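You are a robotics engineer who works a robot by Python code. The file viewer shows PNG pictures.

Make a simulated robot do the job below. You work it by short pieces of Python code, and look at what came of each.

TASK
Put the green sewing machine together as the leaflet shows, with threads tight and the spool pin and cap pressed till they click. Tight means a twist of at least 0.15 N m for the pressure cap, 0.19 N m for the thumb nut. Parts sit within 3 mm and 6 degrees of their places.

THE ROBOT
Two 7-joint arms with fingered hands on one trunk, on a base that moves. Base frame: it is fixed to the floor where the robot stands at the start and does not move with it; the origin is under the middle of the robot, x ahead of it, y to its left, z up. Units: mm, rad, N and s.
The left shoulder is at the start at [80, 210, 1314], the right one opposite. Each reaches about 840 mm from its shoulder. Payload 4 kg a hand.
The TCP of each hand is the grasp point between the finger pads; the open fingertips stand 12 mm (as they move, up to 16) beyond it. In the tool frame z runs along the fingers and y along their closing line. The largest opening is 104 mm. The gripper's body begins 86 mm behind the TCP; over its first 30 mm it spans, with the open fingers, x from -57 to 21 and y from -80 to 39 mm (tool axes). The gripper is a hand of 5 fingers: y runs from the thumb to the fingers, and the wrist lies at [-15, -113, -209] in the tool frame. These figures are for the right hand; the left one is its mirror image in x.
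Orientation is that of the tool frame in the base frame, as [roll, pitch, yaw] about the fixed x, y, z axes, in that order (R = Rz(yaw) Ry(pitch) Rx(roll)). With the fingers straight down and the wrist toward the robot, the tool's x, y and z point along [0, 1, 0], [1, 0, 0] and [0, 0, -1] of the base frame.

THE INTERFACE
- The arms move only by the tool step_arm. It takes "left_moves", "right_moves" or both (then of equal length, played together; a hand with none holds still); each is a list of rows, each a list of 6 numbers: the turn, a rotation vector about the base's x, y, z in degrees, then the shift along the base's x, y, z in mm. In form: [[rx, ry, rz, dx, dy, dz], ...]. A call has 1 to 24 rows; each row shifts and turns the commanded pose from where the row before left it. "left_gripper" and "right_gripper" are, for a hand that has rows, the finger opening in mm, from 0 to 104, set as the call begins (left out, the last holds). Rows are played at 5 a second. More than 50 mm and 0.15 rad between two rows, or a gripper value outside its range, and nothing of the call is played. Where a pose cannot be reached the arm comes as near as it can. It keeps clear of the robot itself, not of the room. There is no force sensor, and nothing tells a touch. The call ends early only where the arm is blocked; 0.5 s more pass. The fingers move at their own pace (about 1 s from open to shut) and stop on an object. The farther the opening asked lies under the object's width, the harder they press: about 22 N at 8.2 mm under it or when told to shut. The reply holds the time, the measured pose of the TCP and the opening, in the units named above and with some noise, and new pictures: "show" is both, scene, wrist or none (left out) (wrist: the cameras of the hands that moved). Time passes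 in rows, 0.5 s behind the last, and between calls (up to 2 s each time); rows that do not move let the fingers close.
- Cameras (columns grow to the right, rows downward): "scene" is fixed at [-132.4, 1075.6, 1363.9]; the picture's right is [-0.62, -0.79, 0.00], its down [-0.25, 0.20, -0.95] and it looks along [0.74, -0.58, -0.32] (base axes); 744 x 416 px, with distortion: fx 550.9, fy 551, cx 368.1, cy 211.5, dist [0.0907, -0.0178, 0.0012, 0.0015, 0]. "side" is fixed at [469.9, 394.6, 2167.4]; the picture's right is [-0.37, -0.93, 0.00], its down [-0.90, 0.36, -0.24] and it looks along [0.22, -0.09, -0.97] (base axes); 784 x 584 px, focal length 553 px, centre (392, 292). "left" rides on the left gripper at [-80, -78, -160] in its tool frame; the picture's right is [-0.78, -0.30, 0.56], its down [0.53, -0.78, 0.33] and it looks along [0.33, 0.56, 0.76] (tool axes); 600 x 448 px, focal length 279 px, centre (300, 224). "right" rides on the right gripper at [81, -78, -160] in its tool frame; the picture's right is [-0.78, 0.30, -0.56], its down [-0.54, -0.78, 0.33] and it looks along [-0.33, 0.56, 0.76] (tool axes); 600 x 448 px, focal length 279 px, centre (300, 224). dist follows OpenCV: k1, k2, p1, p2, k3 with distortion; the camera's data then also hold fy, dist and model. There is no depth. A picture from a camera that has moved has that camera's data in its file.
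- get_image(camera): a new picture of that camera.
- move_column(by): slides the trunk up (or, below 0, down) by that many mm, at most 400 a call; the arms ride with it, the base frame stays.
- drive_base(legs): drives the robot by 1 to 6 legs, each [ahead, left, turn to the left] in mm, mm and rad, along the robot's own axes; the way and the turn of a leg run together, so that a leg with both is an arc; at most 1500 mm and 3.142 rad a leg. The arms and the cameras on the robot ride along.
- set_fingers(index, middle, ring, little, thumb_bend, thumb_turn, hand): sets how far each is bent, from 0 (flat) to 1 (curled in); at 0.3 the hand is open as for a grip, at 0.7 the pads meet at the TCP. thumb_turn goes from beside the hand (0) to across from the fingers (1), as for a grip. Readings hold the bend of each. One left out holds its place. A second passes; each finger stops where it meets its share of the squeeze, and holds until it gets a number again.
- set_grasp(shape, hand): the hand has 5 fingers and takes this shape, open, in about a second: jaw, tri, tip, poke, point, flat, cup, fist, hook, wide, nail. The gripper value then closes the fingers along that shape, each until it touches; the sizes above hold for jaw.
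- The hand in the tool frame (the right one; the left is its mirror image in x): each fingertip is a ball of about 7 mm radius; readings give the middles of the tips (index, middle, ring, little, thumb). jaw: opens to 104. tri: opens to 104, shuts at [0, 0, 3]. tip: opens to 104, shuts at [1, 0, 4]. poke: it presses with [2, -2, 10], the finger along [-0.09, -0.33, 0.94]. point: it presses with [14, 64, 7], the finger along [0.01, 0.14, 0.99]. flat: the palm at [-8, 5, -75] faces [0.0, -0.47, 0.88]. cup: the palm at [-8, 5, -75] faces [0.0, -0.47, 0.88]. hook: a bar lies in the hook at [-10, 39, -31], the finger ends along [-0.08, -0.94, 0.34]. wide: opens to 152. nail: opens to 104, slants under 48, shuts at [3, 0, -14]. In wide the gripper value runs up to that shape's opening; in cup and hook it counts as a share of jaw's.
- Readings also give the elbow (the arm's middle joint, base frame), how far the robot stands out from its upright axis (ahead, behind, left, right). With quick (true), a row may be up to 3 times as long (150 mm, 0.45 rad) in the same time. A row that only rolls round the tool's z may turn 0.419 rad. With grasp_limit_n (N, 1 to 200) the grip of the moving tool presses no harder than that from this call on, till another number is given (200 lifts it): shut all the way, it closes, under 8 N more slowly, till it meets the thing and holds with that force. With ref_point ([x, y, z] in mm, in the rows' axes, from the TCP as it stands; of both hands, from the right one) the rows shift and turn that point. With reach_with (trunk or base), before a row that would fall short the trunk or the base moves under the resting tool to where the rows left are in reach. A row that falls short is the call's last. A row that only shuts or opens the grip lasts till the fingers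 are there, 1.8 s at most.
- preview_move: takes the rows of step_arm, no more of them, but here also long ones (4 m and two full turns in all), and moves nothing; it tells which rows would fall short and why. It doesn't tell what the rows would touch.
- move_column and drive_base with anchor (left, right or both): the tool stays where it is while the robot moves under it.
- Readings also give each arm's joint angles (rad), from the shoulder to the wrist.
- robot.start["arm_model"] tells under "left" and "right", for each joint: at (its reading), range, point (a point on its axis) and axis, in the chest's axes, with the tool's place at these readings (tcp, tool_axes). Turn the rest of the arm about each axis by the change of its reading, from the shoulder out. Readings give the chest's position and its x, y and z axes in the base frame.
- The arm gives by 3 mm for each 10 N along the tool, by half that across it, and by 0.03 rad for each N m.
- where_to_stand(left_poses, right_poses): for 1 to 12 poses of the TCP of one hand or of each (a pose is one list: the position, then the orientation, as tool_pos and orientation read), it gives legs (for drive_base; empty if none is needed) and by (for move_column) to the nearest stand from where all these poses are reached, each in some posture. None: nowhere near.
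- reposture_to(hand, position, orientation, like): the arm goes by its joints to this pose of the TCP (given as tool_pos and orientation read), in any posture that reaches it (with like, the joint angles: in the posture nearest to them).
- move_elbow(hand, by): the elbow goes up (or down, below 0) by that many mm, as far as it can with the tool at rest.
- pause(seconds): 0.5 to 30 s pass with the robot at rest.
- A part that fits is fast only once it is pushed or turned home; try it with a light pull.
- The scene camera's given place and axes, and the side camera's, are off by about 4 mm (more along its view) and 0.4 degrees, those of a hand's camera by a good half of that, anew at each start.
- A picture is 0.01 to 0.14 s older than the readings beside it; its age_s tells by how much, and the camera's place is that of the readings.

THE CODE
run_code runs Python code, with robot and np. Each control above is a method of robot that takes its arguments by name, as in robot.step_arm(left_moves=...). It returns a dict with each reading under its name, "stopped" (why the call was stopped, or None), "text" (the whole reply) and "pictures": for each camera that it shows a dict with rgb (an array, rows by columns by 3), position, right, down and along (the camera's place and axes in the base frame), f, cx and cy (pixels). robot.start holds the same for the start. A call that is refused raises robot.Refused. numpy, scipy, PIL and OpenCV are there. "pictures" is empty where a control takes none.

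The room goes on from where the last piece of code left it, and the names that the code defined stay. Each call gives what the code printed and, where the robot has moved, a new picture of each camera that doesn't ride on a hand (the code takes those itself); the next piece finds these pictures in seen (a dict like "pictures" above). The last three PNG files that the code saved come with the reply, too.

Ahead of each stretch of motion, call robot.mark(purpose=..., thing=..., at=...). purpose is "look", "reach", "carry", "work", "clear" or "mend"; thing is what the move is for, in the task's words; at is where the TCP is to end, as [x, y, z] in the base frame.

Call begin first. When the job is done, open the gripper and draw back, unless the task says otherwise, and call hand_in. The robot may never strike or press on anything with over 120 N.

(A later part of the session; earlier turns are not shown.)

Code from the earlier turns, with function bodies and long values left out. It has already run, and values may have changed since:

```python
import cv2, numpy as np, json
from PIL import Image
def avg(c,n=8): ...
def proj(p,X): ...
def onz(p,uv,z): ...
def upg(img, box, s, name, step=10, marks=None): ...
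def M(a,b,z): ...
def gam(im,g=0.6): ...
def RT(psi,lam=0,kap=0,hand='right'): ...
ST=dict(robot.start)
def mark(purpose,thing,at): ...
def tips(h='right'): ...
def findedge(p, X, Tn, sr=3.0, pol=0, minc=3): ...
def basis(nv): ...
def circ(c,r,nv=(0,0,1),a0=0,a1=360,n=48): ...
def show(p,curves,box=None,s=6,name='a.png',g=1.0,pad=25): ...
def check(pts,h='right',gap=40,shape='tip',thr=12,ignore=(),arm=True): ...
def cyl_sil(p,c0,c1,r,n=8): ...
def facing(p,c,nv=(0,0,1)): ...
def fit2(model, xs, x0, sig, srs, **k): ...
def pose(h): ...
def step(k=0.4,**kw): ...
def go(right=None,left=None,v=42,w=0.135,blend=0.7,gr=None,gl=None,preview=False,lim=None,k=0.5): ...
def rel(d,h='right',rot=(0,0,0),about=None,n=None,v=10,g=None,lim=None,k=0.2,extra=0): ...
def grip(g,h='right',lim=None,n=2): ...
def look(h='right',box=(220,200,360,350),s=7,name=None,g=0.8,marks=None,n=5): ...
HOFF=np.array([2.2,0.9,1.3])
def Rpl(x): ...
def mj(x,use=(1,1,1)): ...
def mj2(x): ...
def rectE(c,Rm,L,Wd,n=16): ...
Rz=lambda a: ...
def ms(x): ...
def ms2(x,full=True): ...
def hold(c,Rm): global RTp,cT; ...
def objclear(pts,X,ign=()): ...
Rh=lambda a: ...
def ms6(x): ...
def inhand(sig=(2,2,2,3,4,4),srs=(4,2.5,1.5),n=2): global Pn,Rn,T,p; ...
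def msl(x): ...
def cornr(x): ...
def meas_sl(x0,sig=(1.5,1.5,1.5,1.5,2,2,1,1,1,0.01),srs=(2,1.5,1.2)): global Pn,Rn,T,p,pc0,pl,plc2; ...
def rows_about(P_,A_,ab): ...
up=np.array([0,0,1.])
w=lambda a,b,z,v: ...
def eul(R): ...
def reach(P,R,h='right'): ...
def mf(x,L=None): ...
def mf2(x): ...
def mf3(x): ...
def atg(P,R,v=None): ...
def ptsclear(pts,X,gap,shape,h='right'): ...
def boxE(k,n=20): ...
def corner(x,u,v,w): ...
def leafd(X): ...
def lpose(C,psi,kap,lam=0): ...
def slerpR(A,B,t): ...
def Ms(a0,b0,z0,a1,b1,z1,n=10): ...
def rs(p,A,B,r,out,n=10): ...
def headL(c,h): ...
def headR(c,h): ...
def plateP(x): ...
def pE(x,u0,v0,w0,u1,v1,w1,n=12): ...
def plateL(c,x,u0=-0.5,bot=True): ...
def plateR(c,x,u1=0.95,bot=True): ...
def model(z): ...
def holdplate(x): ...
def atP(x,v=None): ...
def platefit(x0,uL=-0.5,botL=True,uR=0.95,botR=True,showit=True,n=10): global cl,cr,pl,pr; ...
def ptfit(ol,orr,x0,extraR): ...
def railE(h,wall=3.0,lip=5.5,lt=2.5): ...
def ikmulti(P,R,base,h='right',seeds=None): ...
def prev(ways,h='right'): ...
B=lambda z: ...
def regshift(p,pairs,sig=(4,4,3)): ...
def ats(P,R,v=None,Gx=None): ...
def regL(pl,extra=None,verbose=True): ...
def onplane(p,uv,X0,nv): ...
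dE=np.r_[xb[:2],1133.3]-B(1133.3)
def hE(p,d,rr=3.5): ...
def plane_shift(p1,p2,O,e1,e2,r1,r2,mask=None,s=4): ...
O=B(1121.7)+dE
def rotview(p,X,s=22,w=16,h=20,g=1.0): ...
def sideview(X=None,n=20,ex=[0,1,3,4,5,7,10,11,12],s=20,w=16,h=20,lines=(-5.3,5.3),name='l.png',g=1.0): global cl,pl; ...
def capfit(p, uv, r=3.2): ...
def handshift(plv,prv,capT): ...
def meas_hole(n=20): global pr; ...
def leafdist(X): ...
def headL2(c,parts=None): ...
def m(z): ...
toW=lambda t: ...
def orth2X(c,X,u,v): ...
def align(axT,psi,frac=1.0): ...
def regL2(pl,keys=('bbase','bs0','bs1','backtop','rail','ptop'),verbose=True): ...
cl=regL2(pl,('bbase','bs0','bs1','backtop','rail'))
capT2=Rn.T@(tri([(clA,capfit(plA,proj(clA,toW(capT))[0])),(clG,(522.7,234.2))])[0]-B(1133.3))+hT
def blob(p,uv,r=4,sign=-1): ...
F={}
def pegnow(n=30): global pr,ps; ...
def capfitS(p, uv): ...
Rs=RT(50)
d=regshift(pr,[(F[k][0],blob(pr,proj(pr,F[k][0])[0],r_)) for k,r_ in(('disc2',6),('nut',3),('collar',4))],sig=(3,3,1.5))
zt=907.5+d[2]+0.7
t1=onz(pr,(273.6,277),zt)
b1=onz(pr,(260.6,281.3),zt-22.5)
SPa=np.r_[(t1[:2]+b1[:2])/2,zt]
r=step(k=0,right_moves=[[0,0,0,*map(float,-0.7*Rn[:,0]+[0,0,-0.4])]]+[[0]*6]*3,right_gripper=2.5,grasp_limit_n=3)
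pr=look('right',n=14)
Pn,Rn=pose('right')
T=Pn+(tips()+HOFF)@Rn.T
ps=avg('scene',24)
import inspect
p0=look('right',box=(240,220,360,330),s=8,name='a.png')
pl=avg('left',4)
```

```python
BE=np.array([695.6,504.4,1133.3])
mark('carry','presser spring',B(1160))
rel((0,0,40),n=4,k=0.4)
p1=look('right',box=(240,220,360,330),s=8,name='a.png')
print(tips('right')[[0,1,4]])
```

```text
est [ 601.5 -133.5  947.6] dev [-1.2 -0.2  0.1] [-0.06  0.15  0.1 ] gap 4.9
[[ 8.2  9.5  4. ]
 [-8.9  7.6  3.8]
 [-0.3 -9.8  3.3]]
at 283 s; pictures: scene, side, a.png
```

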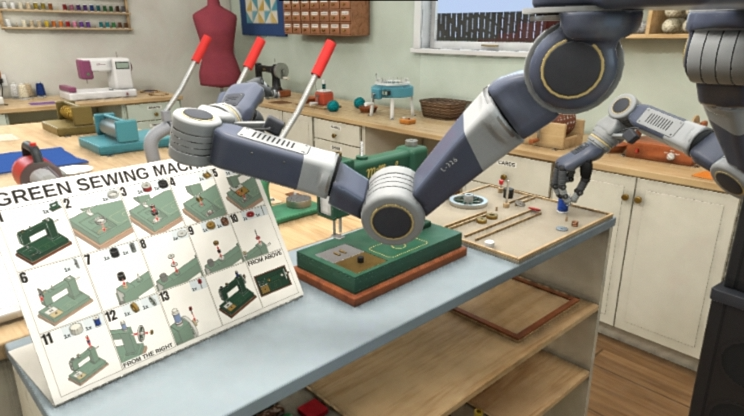

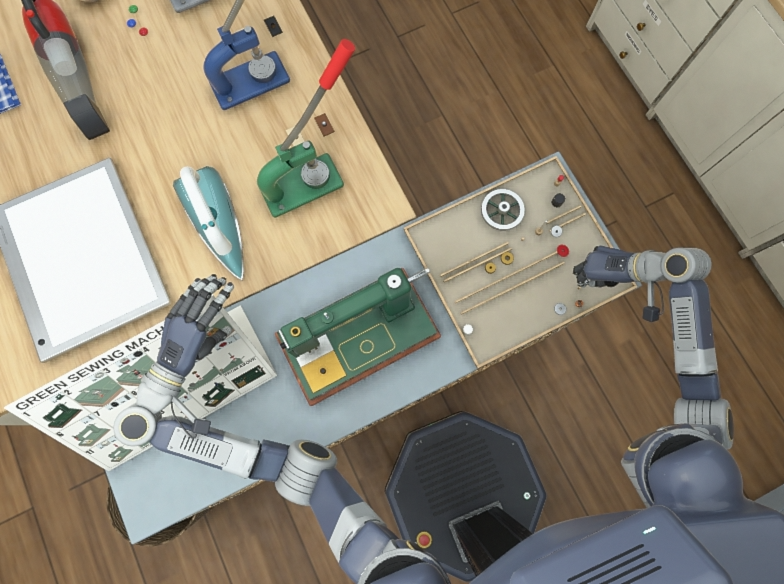

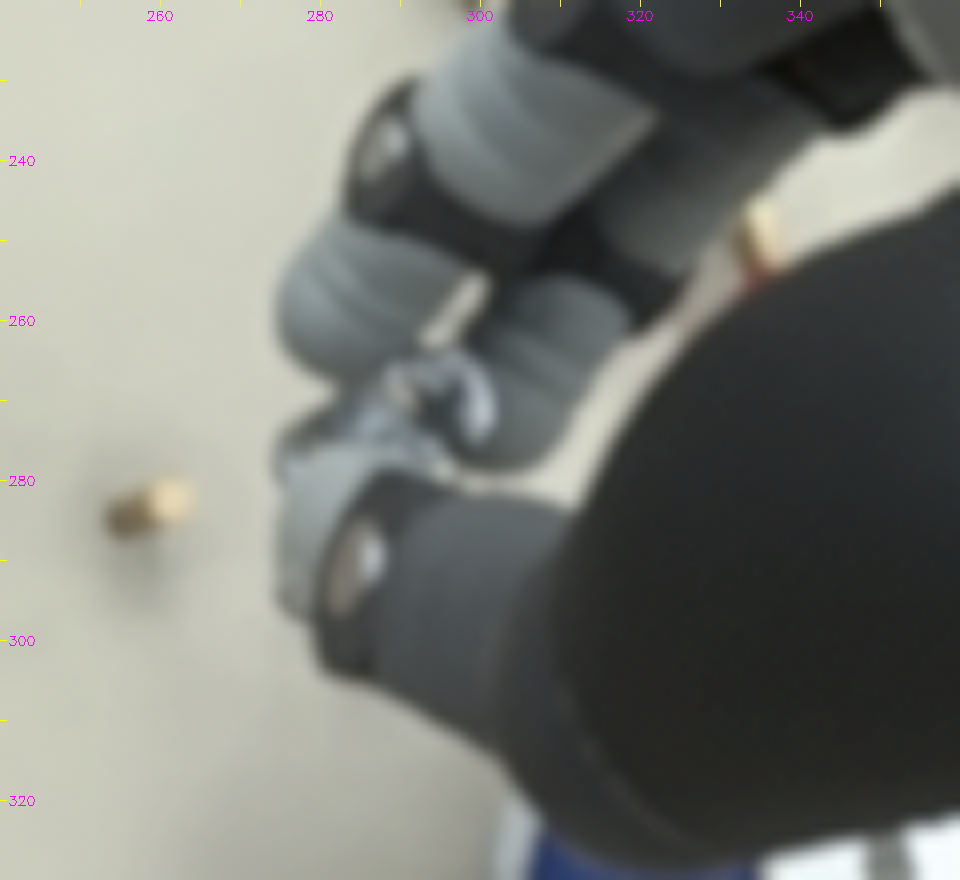

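```python
Gsb=np.array([2.3,2.7,22.])
P0,R0=pose('right')
ways=[(np.array([600,0,1070.]),RT(45)),(M(220,40,1190),RT(35)),(M(100,90,1190),RT(27)),ats(BE+14*up,RT(25),20,Gsb)]
pts=go(right=ways,preview=True)
check(pts['right'],'right',gap=8,shape='tri',thr=25)
print(dE, O if 'O' in globals() else None)
```

```text
20 every row is in reach
right 
clear 20 ikerr 0.0 {'index/bush': (np.float64(22.5), 19), 'thumb/bush': (np.float64(22.4), 19), 'others/bush': (np.float64(22.6), 19)} [-0.46  1.5  -1.12  0.87  0.75 -1.42  0.8 ]
[-1.912  0.017  0.   ] [ 695.594  504.355 1121.7  ]
at 283 s; pictures: scene, side
```

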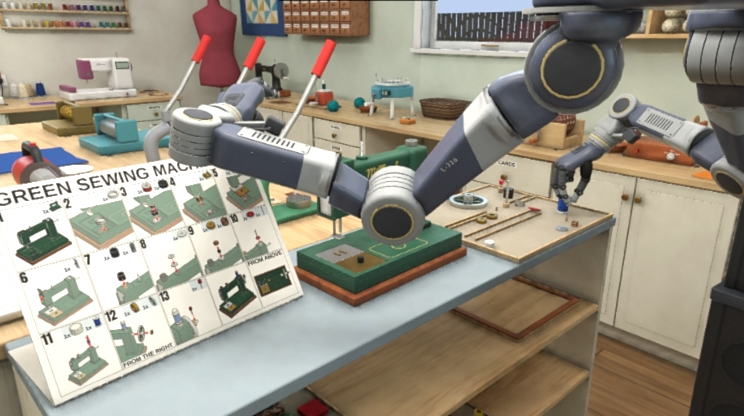

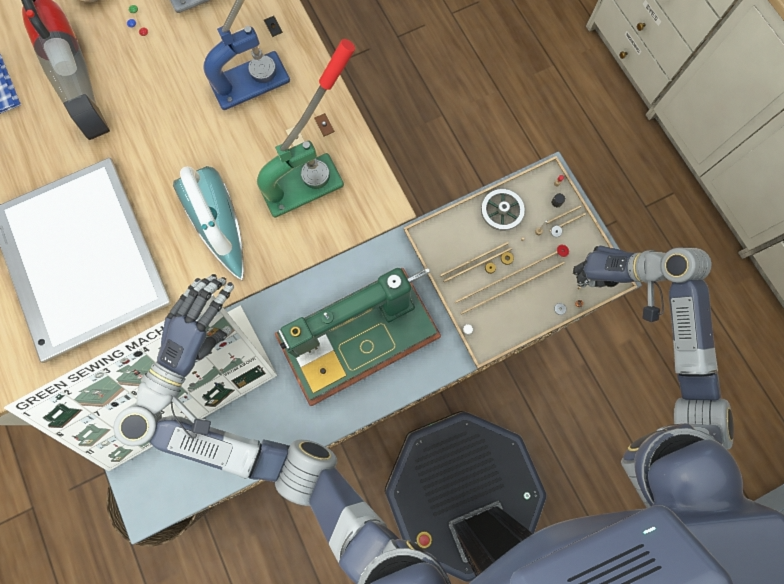

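```python
mark('carry','presser spring',ways[-1][0])
go(right=ways)
pr1=look('right',box=(230,220,370,340),s=7,name='a.png')
pl1=avg('left',6); cl1=regL2(pl1); cl1['rgb']=pl1['rgb']; cl1['f32']=pl1['f32']
Image.fromarray(rotview(cl1,B(1145),s=16,w=24,h=26)).save('b.png')
print(tips('right')[[0,1,4]])
```

```text
right n 20 at [ 694.4  502.6 1168.6] err [ 0.3  1.4 -0.7] [-0.16  0.01  0.15] gap 4.4 q [-0.46  1.5  -1.11  0.88  0.74 -1.42  0.8 ] elb [ 528.  161. 1284.]
L [-0.1  0.4 -0.6  0.6  1.2  0.4] (49, 0.25)
[[ 8.2  9.5  4. ]
 [-8.9  7.6  3.8]
 [-0.3 -9.8  3.3]]
at 288 s; pictures: scene, side, a.png, b.png
```

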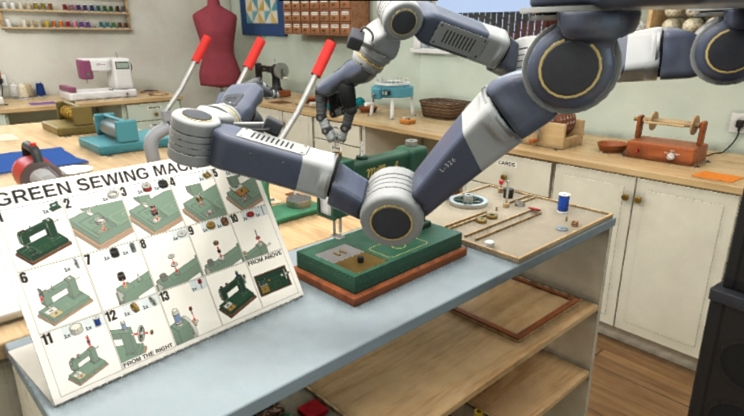

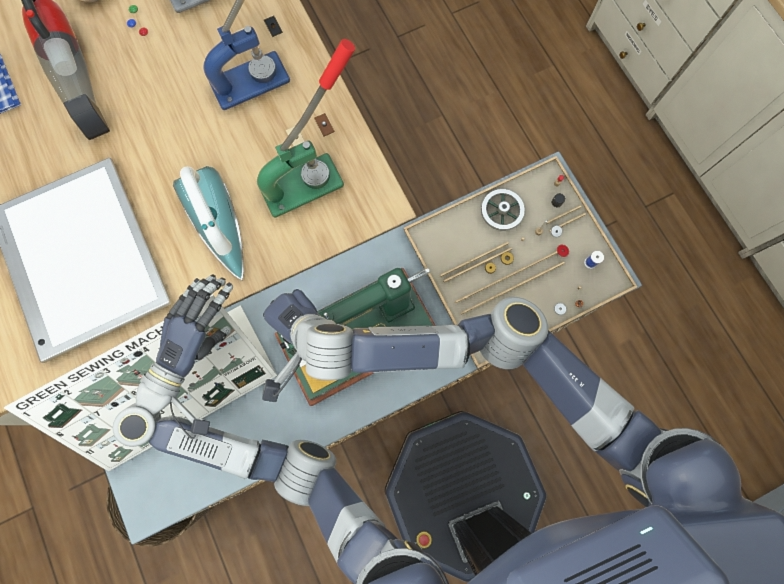

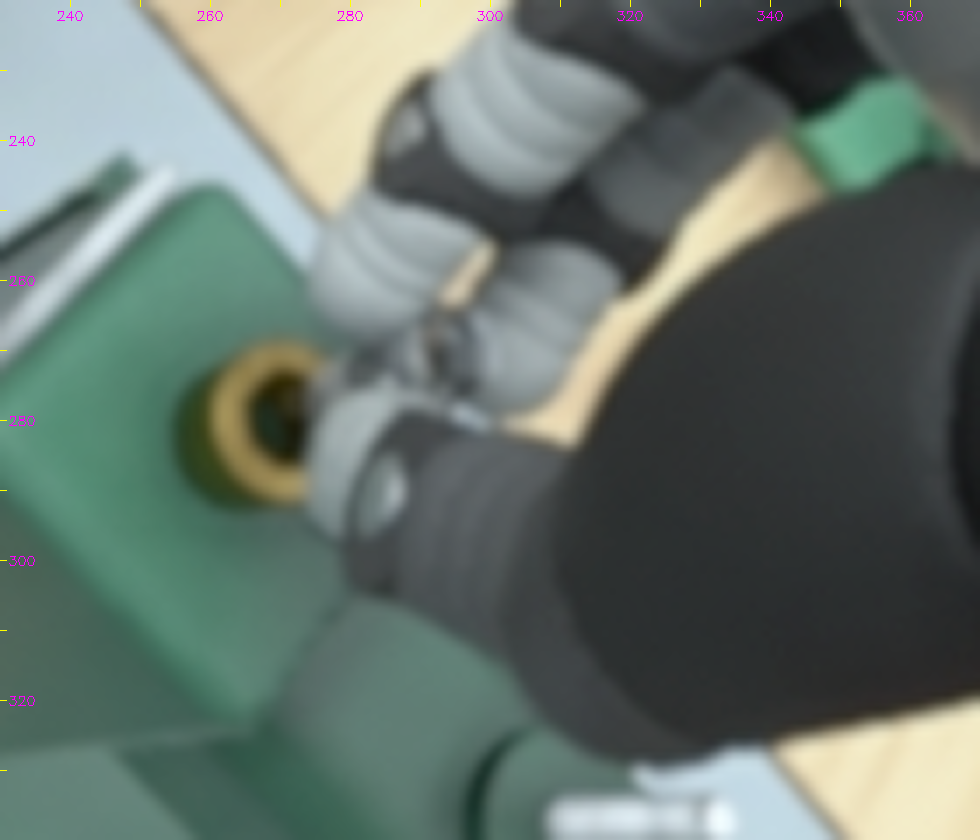

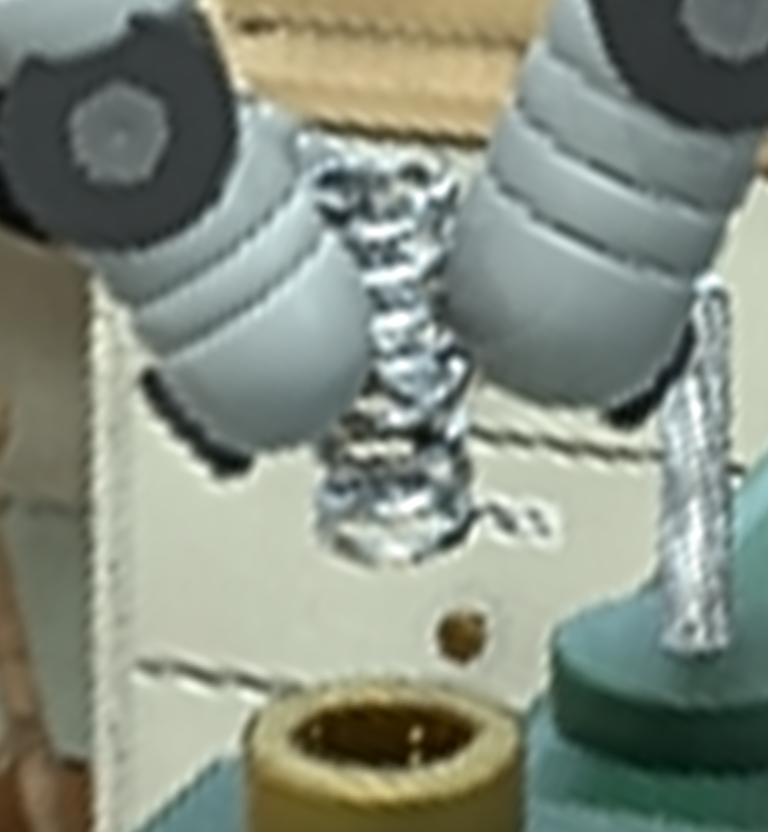

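```python
def fitb(p,c0=None,arc=(-110,60),verbose=True,name='a.png'):
    c0=BE.copy() if c0 is None else np.array(c0,float)
    def cur(z):
        c=np.array([z[0],z[1],c0[2]]); f=facing(p,c,(0,0,1))
        return [circ(c,8.95,(0,0,1),f+arc[0],f+arc[1],24),circ(c,z[2],(0,0,1),f+arc[0],f+arc[1],16)]
    z=fit2(lambda z:[(p,e) for e in cur(z)],[c0[0],c0[1],5.4],[c0[0],c0[1],5.4],[3,3,.5],(2.5,1.5,1.2))
    if verbose: print('bush',z.round(2),fit2.info)
    if name: show(p,cur(z),s=12,name=name,pad=14)
    return z
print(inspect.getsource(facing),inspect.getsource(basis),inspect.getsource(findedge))
P1,R1=pr1['tool']; print(P1, onz(pr1,(270.7,280),1133.3), proj(pr1,BE))
f=facing(pr1,BE,(0,0,1))
for a in range(0,360,45): print(a,proj(pr1,circ(BE,9,(0,0,1),f+a,f+a+1,1)[0]).round(1))
```

```text
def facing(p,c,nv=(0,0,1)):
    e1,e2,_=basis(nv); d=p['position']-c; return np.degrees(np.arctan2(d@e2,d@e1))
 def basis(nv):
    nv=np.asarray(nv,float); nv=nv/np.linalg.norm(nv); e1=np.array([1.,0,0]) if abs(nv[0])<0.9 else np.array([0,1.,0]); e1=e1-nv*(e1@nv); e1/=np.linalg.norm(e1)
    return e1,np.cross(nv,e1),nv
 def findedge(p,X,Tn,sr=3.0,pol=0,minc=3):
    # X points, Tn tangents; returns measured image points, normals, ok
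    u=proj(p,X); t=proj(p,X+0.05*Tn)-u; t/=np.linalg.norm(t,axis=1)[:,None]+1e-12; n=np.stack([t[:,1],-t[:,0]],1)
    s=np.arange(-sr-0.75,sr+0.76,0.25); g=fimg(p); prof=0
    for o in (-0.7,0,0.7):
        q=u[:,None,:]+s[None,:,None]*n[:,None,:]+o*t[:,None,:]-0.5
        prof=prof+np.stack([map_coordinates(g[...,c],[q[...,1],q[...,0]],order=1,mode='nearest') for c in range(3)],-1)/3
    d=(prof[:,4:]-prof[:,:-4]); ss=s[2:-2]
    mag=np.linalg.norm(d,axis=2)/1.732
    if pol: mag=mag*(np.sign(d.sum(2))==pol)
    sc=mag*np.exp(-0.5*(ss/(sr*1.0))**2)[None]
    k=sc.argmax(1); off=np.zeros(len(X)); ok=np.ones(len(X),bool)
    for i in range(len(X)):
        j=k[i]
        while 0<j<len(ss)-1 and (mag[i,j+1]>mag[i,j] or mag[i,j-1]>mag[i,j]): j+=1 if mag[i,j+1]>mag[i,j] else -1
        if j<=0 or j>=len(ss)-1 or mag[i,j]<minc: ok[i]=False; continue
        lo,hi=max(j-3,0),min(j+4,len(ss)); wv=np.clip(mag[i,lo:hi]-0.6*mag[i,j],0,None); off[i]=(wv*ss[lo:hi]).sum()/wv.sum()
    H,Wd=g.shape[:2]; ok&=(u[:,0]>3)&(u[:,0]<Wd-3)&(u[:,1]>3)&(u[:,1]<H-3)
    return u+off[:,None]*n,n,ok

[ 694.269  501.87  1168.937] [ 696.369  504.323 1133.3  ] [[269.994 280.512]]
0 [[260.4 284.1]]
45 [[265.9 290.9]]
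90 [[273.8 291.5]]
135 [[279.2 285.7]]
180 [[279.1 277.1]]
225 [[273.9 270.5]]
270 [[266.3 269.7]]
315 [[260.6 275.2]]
at 288 s; pictures: none, as the robot has not moved
```

```python
def fitb(p,c0=None,arc=(-100,65),verbose=True,name='a.png'):
    c0=BE.copy() if c0 is None else np.array(c0,float)
    def cur(z):
        c=np.array([z[0],z[1],c0[2]]); f=facing(p,c,(0,0,1))
        return [circ(c,8.95,(0,0,1),f+arc[0],f+arc[1],24),circ(c,z[2],(0,0,1),f+arc[0],f+arc[1],16)]
    z=fit2(lambda z:[(p,e) for e in cur(z)],[c0[0],c0[1],5.4],[c0[0],c0[1],5.4],[3,3,.5],(2.0,1.5,1.2))
    if verbose: print('bush',z.round(2),fit2.info)
    if name: show(p,cur(z),s=14,name=name,pad=14)
    return z
zb=fitb(pr1,[696.3,504.3,1133.3])
bT=R1.T@(np.r_[zb[:2],1133.3]-P1); print('bushing in tool',bT.round(2))
# left view overlay
def spr(p,c,ax,r=4.75,L=22.5):
    ax=ax/np.linalg.norm(ax)
    return [circ(c,r,ax,n=24),circ(c+L*ax,r,ax,n=24)]+cyl_sil(p,c,c+L*ax,r)
d=B(0)-cl1['position']; d[2]=0; d/=np.linalg.norm(d); e1=np.cross(d,up); print(e1, R1.T@e1)
c=B(1146.3)+0.6*e1
show(cl1,spr(cl1,c,up-0.035*e1)+[circ(B(1133.3),8.95),circ(B(1133.3),5.3)],s=14,name='b.png',pad=10)
```

```text
bush [696.42 504.31   4.92] (40, 0.14)
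bushing in tool [ 1.34  3.01 35.63]
[-0.873 -0.488  0.   ] [-0.072 -0.997  0.001]
at 288 s; pictures: a.png, b.png
```

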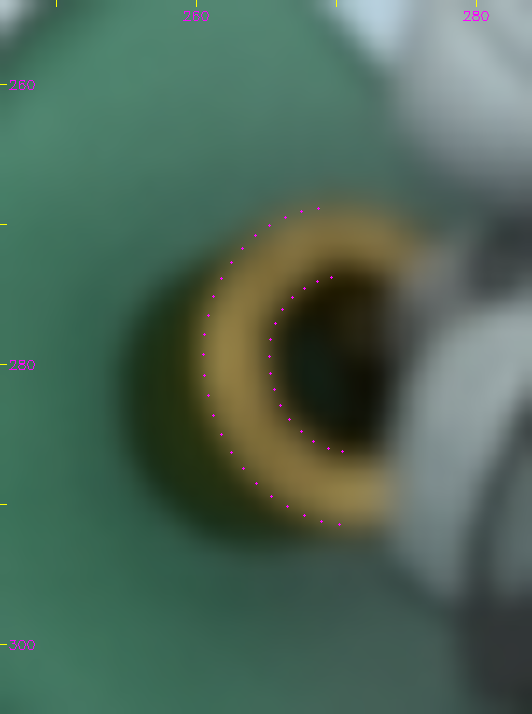

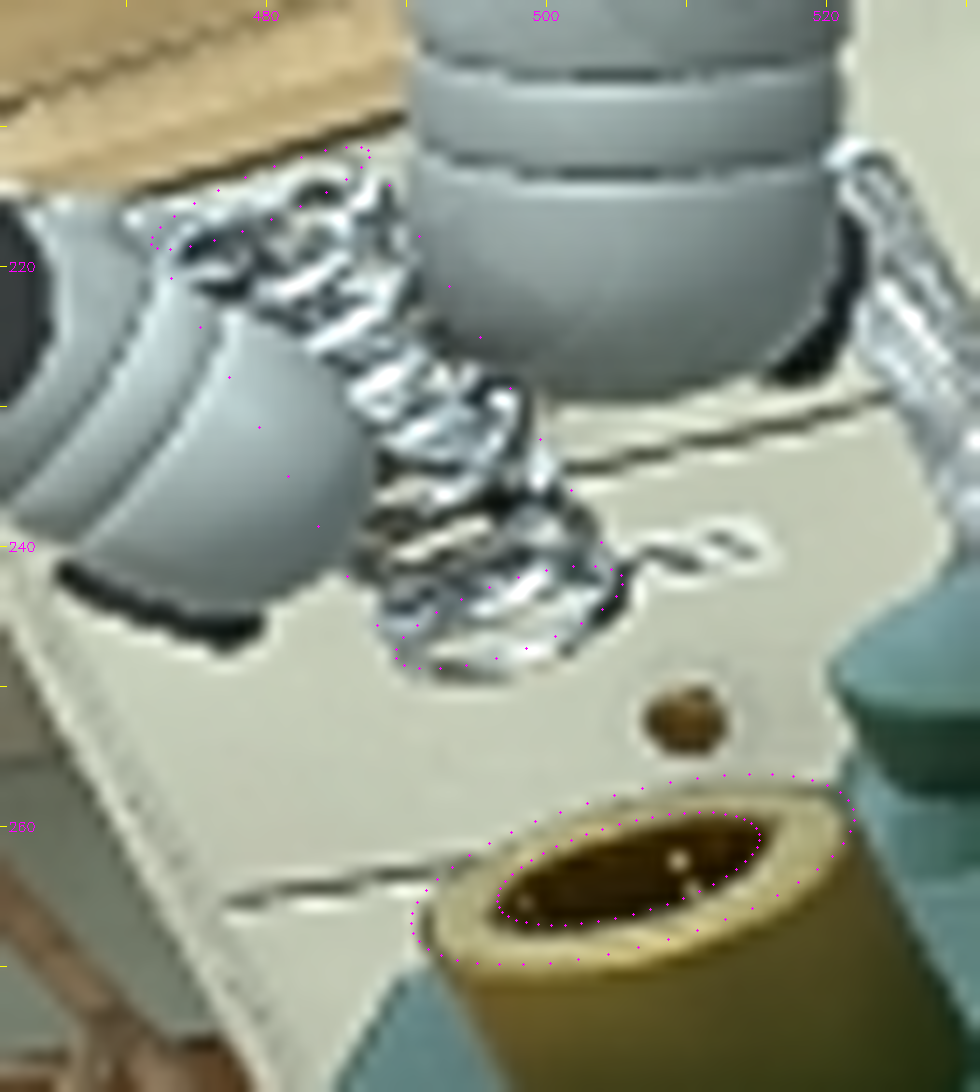

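```python
Gsb=np.array([2.0,2.4,22.6])
BT=np.array([696.5,502.3,1133.3])
t=ats(BT+5*up,RT(80),None,Gsb-np.array([2.2,0.9,0]))
mid=[ats(BT+(13-8*f)*up,RT(25+55*f),None,Gsb-np.array([2.2,0.9,0])) for f in (0.33,0.66)]
pts=go(right=mid+[t],preview=True); check(pts['right'],'right',gap=8,shape='tri',thr=15)
mark('carry','presser spring',t[0])
go(right=mid+[t])
def obs2(zc=1142,h=22):
    global pr,pl,cl
    pr=look('right',box=(230,220,370,340),s=7,name='a.png')
    pl=avg('left',6); cl=regL2(pl); cl['rgb']=pl['rgb']; cl['f32']=pl['f32']
    Image.fromarray(rotview(cl,B(zc),s=20,w=20,h=h)).save('b.png')
obs2()
```

```text
9 every row is in reach
right 
clear 9 ikerr 0.0 {'index/bush': (np.float64(14.1), 8), 'thumb/bush': (np.float64(14.0), 8), 'others/bush': (np.float64(14.2), 8)} [-0.41  1.47 -0.92  0.64  1.25 -1.28 -0.46]
right n 9 at [ 696.   500.9 1161.4] err [-0.1 -0.   0.5] [-0.05 -0.05 -0.13] gap 4.4 q [-0.4   1.47 -0.91  0.67  1.24 -1.29 -0.44] elb [ 535.  146. 1270.]
L [-0.   0.3 -0.5  0.6  1.3  0.5] (48, 0.41)
at 290 s; pictures: scene, side, a.png, b.png
```

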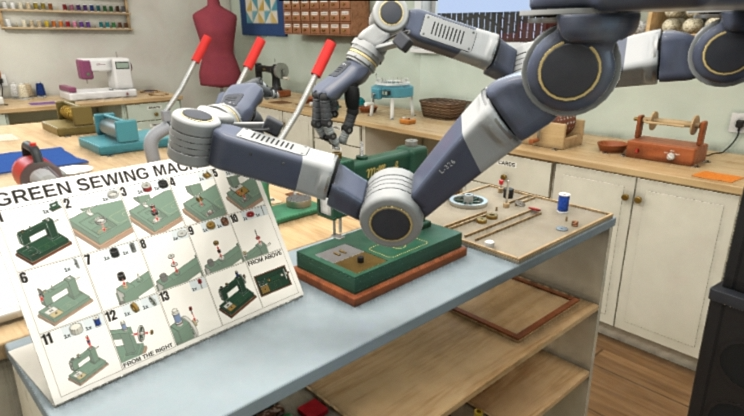

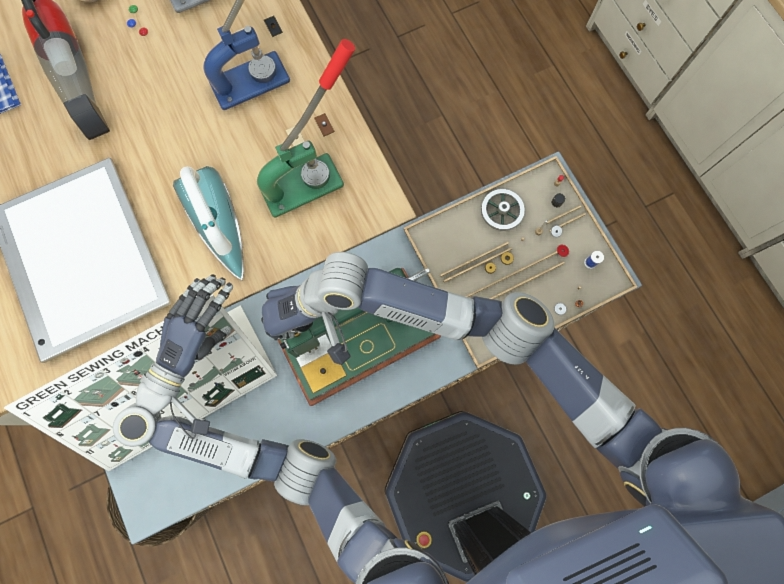

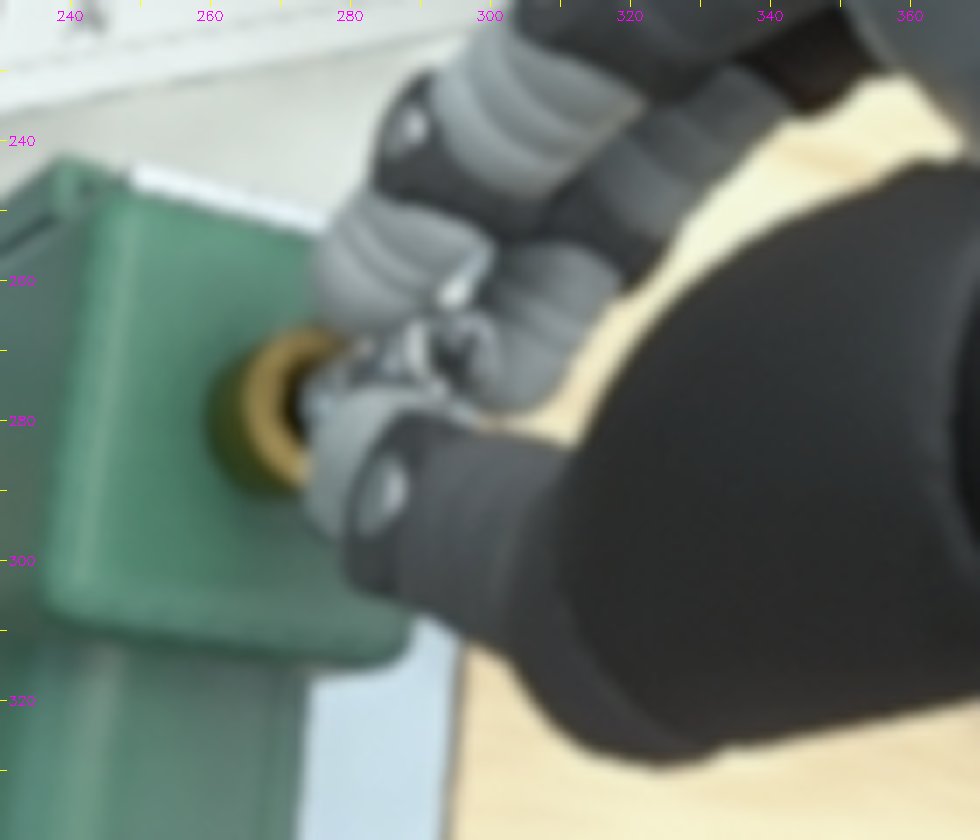

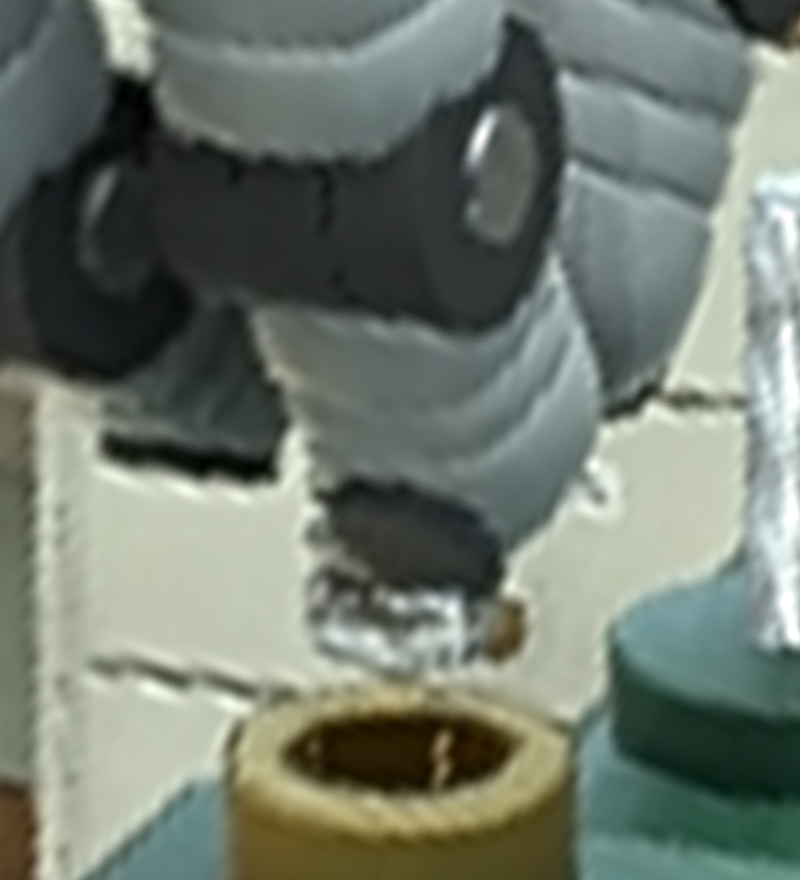

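```python
P2,R2=pr['tool']; print(P2)
c0=onz(pr,(275,278),1133.3)
zb2=fitb(pr,c0,arc=(-100,50))
bT2=R2.T@(np.r_[zb2[:2],1133.3]-P2); print('bushing in tool',bT2.round(2), 'e1 in tool',R2.T@e1)
print(proj(pr,P2+R2@Gsb),proj(pr,P2+R2@np.array([2,2.7,0])))
# index joint cap seen from the left in both poses -> hand displacement
print(capT2)
for c_,(P_,R_) in((cl1,(P1,R1)),(cl,(P2,R2))):
    X=P_+R_@(np.array(capT2)-np.array([2.2,0.9,0]))
    print(proj(c_,X))
upg(gam(cl1['rgb'],1),(440,190,540,290),8,'b.png'); upg(gam(cl['rgb'],1),(440,190,540,290),8,'c.png');
```

```text
[ 696.005  500.854 1161.15 ]
bush [695.27 504.14   5.2 ] (40, 0.22)
bushing in tool [ 1.31  3.12 27.85] e1 in tool [ 0.774 -0.633 -0.   ]
[[277.994 277.178]] [[294.327 270.695]]
[19.029 11.185 -9.047]
[[462.417 212.354]]
[[499.727 211.918]]
at 290 s; pictures: a.png, b.png, c.png
```

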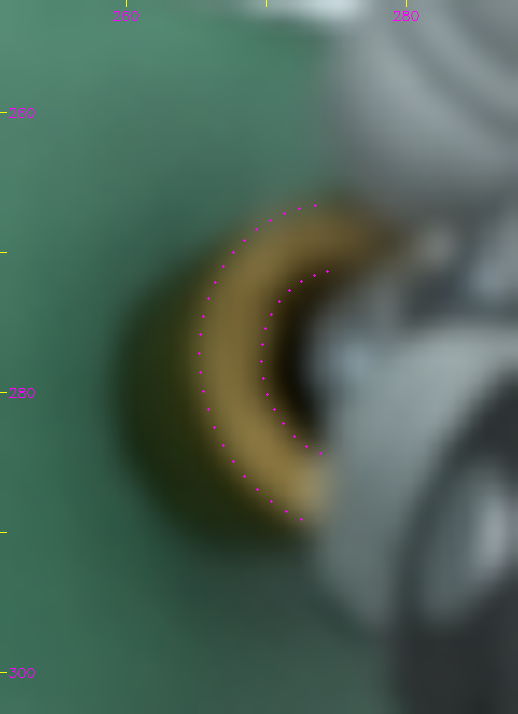

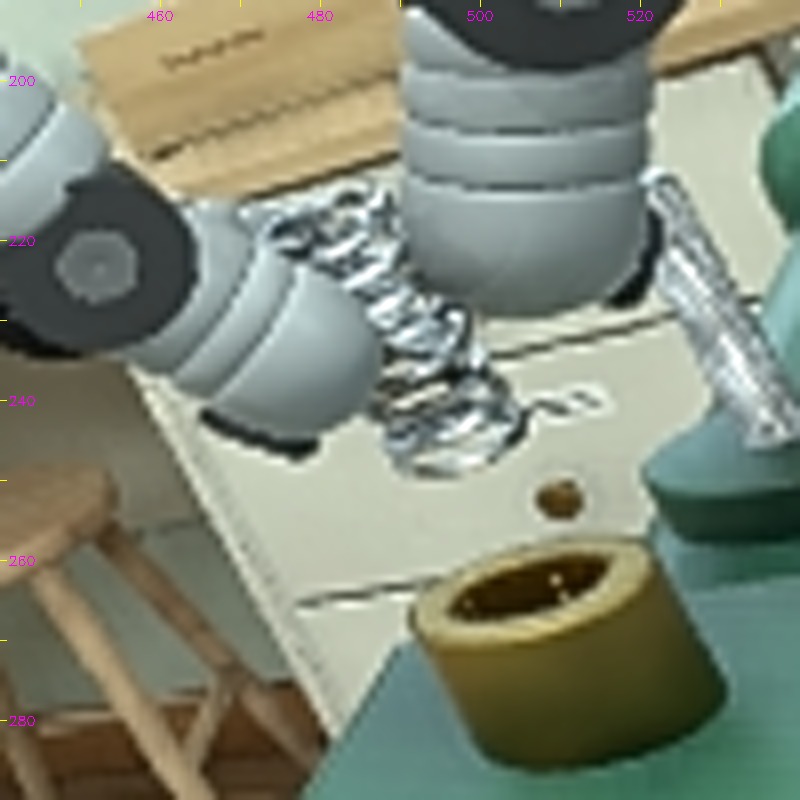

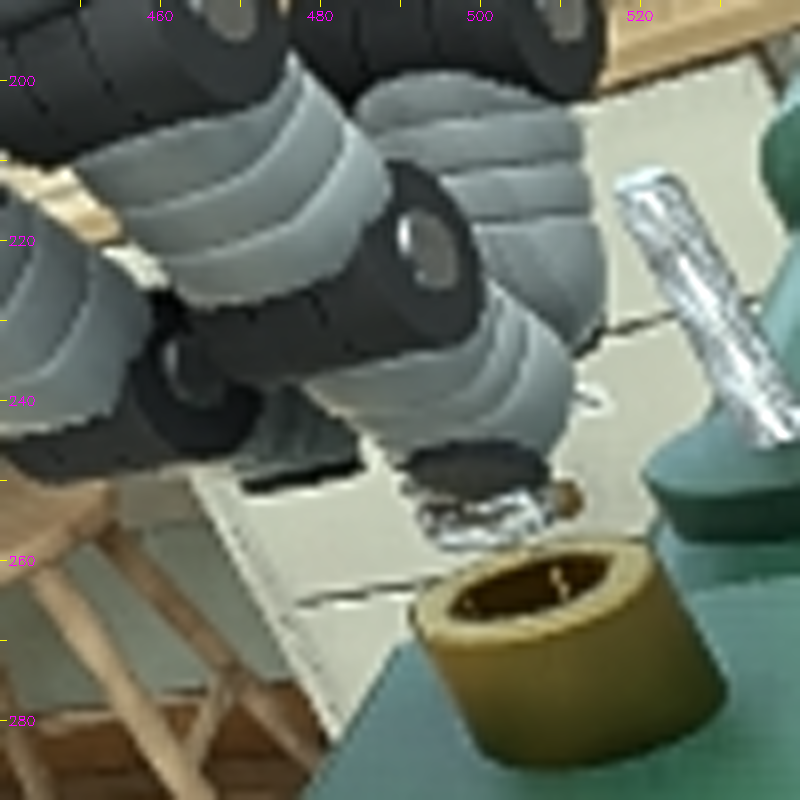

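```python
Gsb=np.array([0.6,2.45,22.6])
rel(R2@np.array([0.7,0.5,3.8]),n=2,k=0.2)
obs2(1138,16)
P3,R3=pr['tool']; zb3=fitb(pr,onz(pr,(277,277),1133.3),arc=(-100,45),name='c.png'); print('bushing in tool',(R3.T@(np.r_[zb3[:2],1133.3]-P3)).round(2))
```

```text
est [ 695.4  501.6 1157.2] dev [-0.   0.5 -0.5] [-0.06 -0.06 -0.19] gap 4.4
L [-0.   0.1 -0.4  0.5  1.1  0.4] (48, 0.35)
bush [695.79 503.92   8.74] (37, 0.12)
bushing in tool [ 0.05  2.41 23.94]
at 291 s; pictures: scene, side, a.png, b.png, c.png
```

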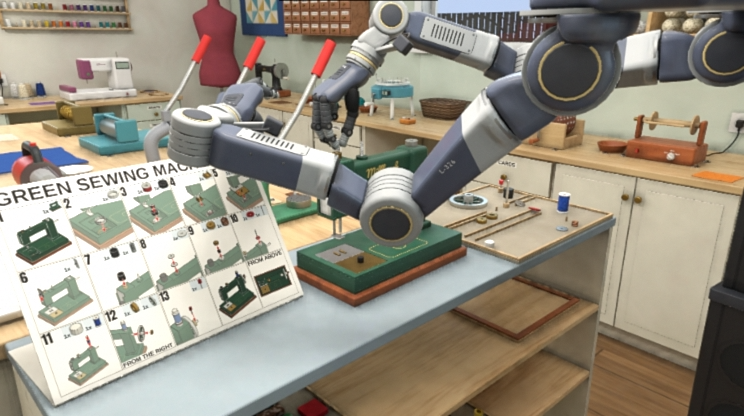

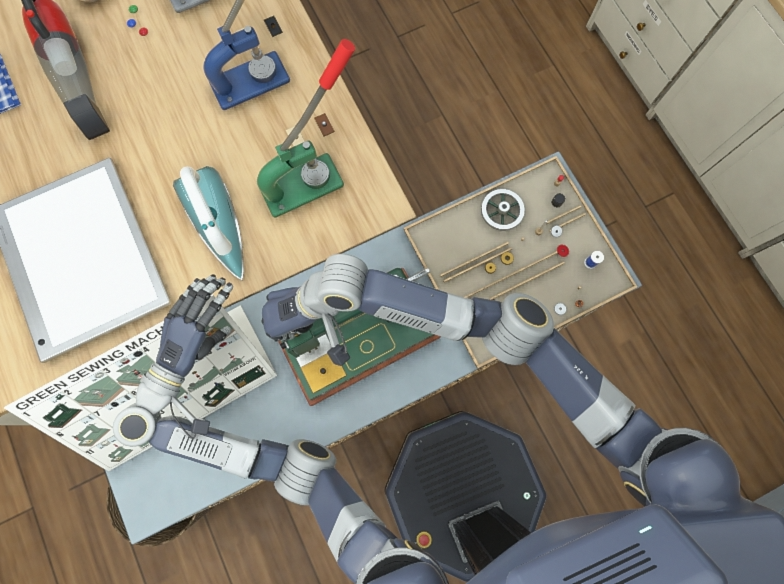

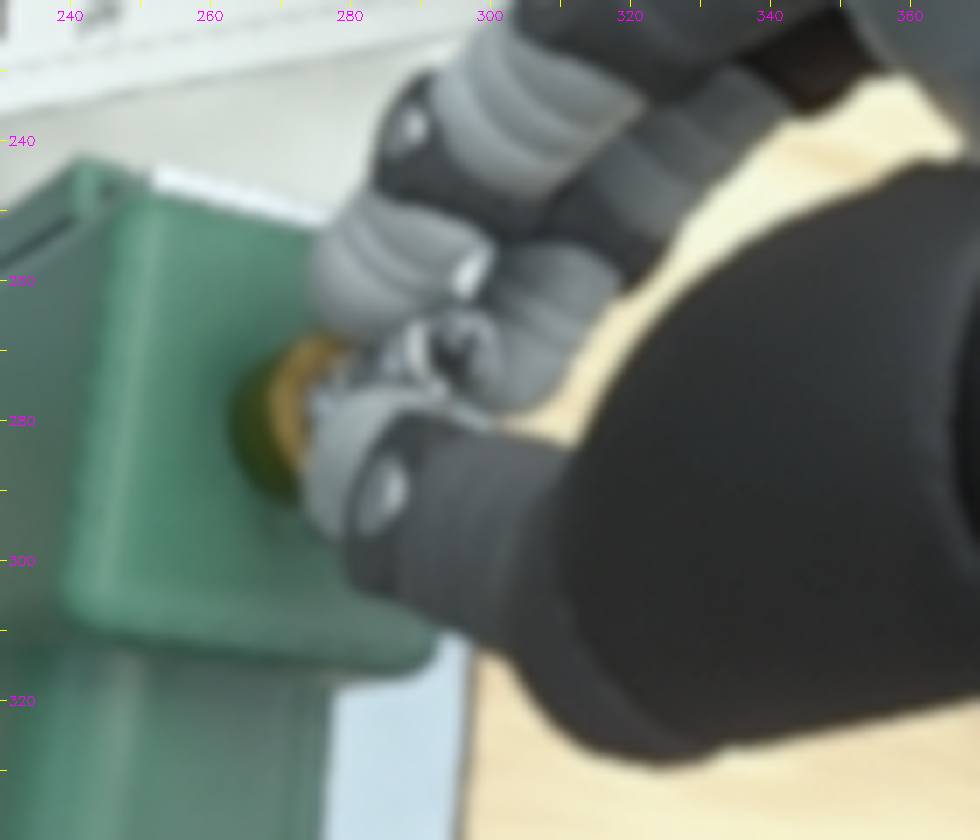

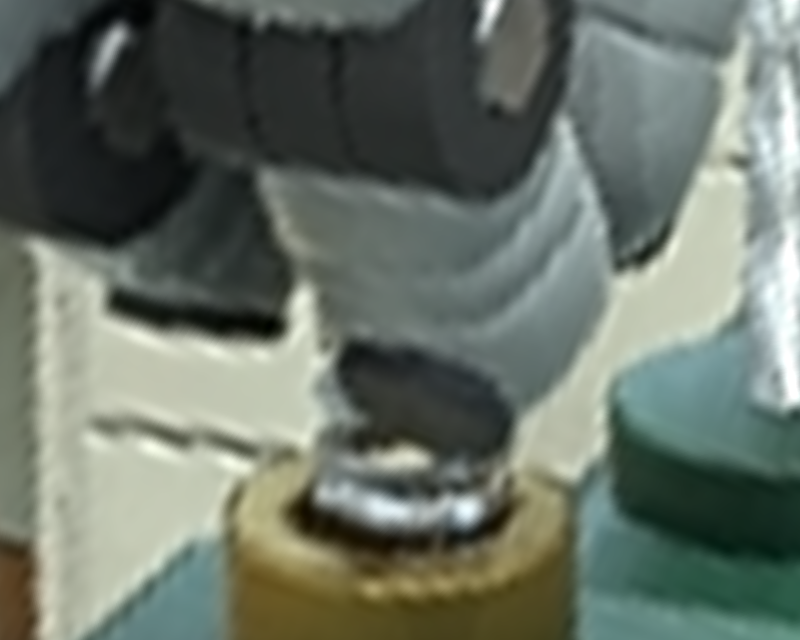

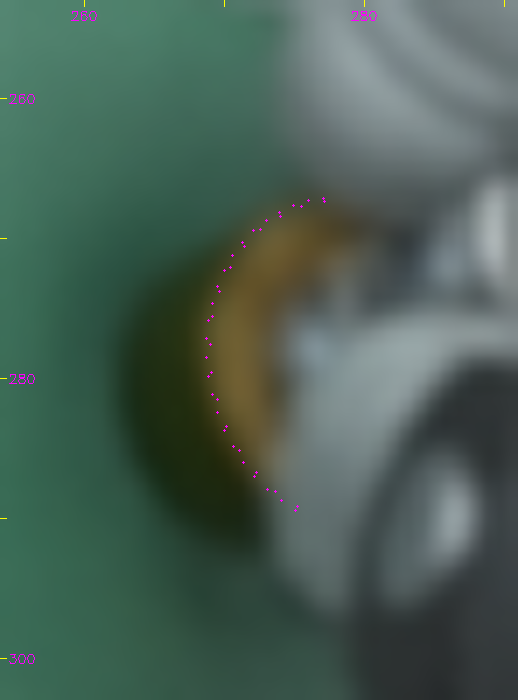

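```python
rel(R3@np.array([-0.5,0.05,0.3]),n=1,k=0.1)
rel(R3@np.array([0,0,3.5]),n=2,k=0.1)
obs2(1138,16)
```

```text
est [ 695.8  501.6 1156.8] dev [-1.2  0.8 -1.5] [-0.08 -0.07 -0.11] gap 4.4
est [ 695.8  501.6 1153.3] dev [-0.1  0.3  0.1] [-0.08 -0.07 -0.11] gap 4.4
L [-0.   0.1 -0.3  0.5  1.1  0.3] (48, 0.36)
at 292 s; pictures: scene, side, a.png, b.png
```

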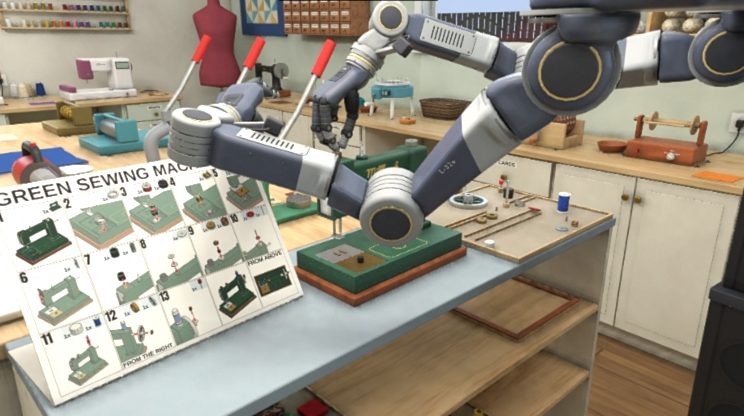

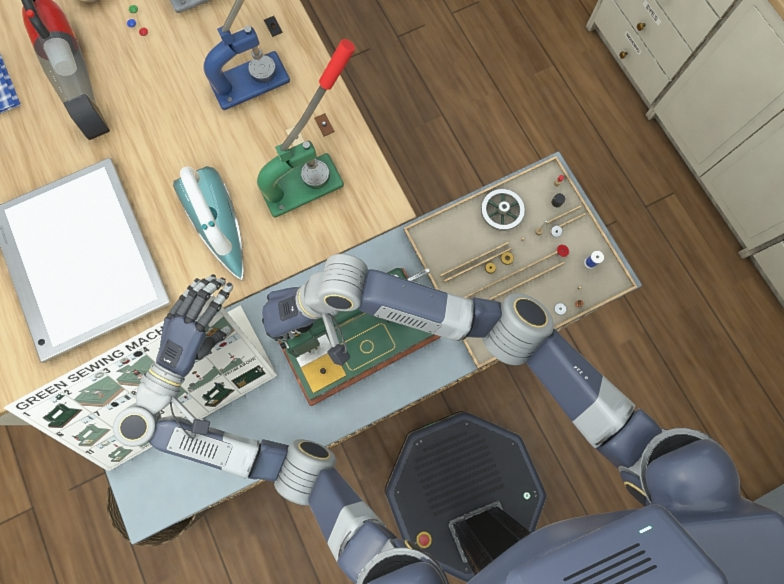

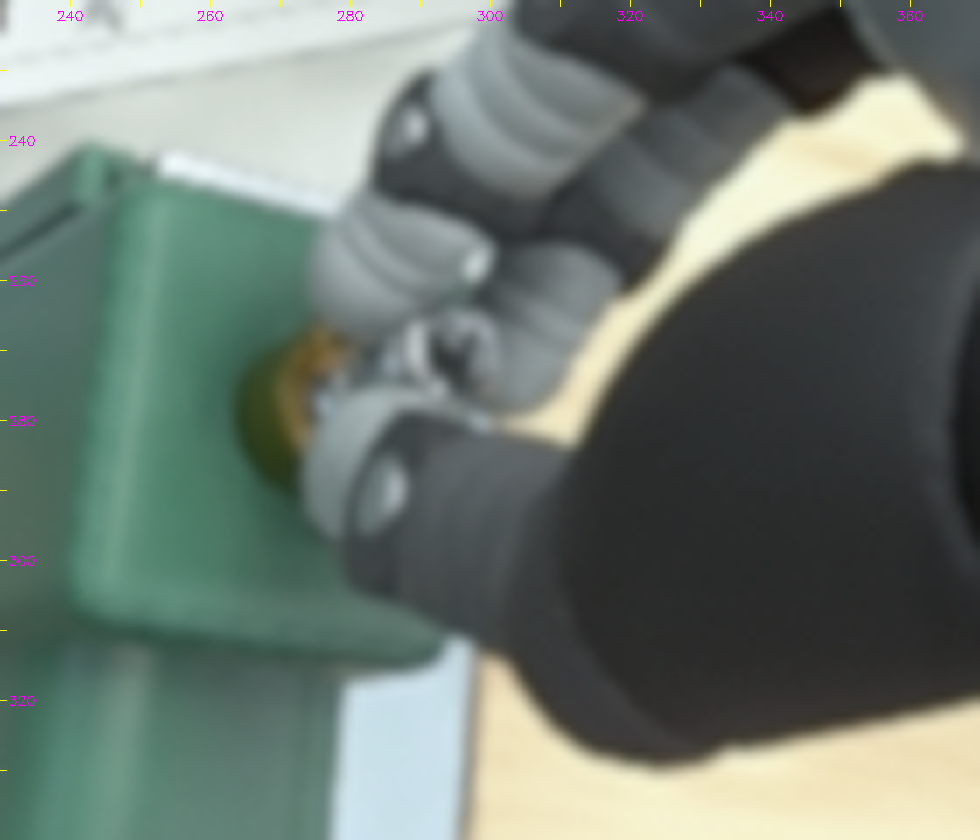

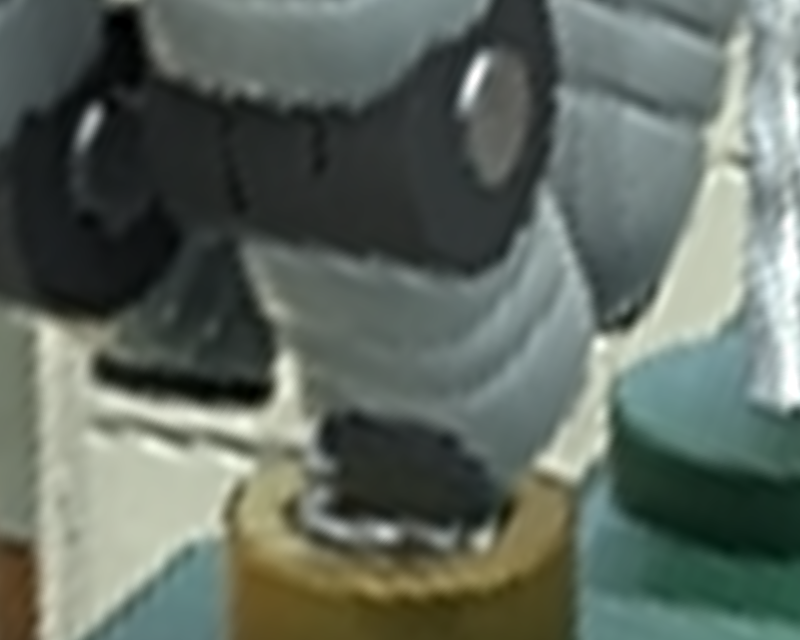

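```python
rel((0,0,-3.8),n=2,k=0.1)
pa=look('right',box=(230,220,370,340),s=7,name='c.png')
mark('clear','presser spring',pose('right')[0]+30*up)
grip(22,n=2)
obs2(1138,16)
```

```text
est [ 695.8  501.7 1149.6] dev [-0.1  0.8  0.7] [-0.06 -0.11 -0.16] gap 4.4
gap 22.0 tips [7.9, 17.9, 3.9] [-0.2, -17.9, 2.8] dev [-0.2  0.6  0.6]
L [-0.1  0.1 -0.4  0.6  1.   0.2] (46, 0.45)
at 294 s; pictures: scene, side, c.png, a.png, b.png
```

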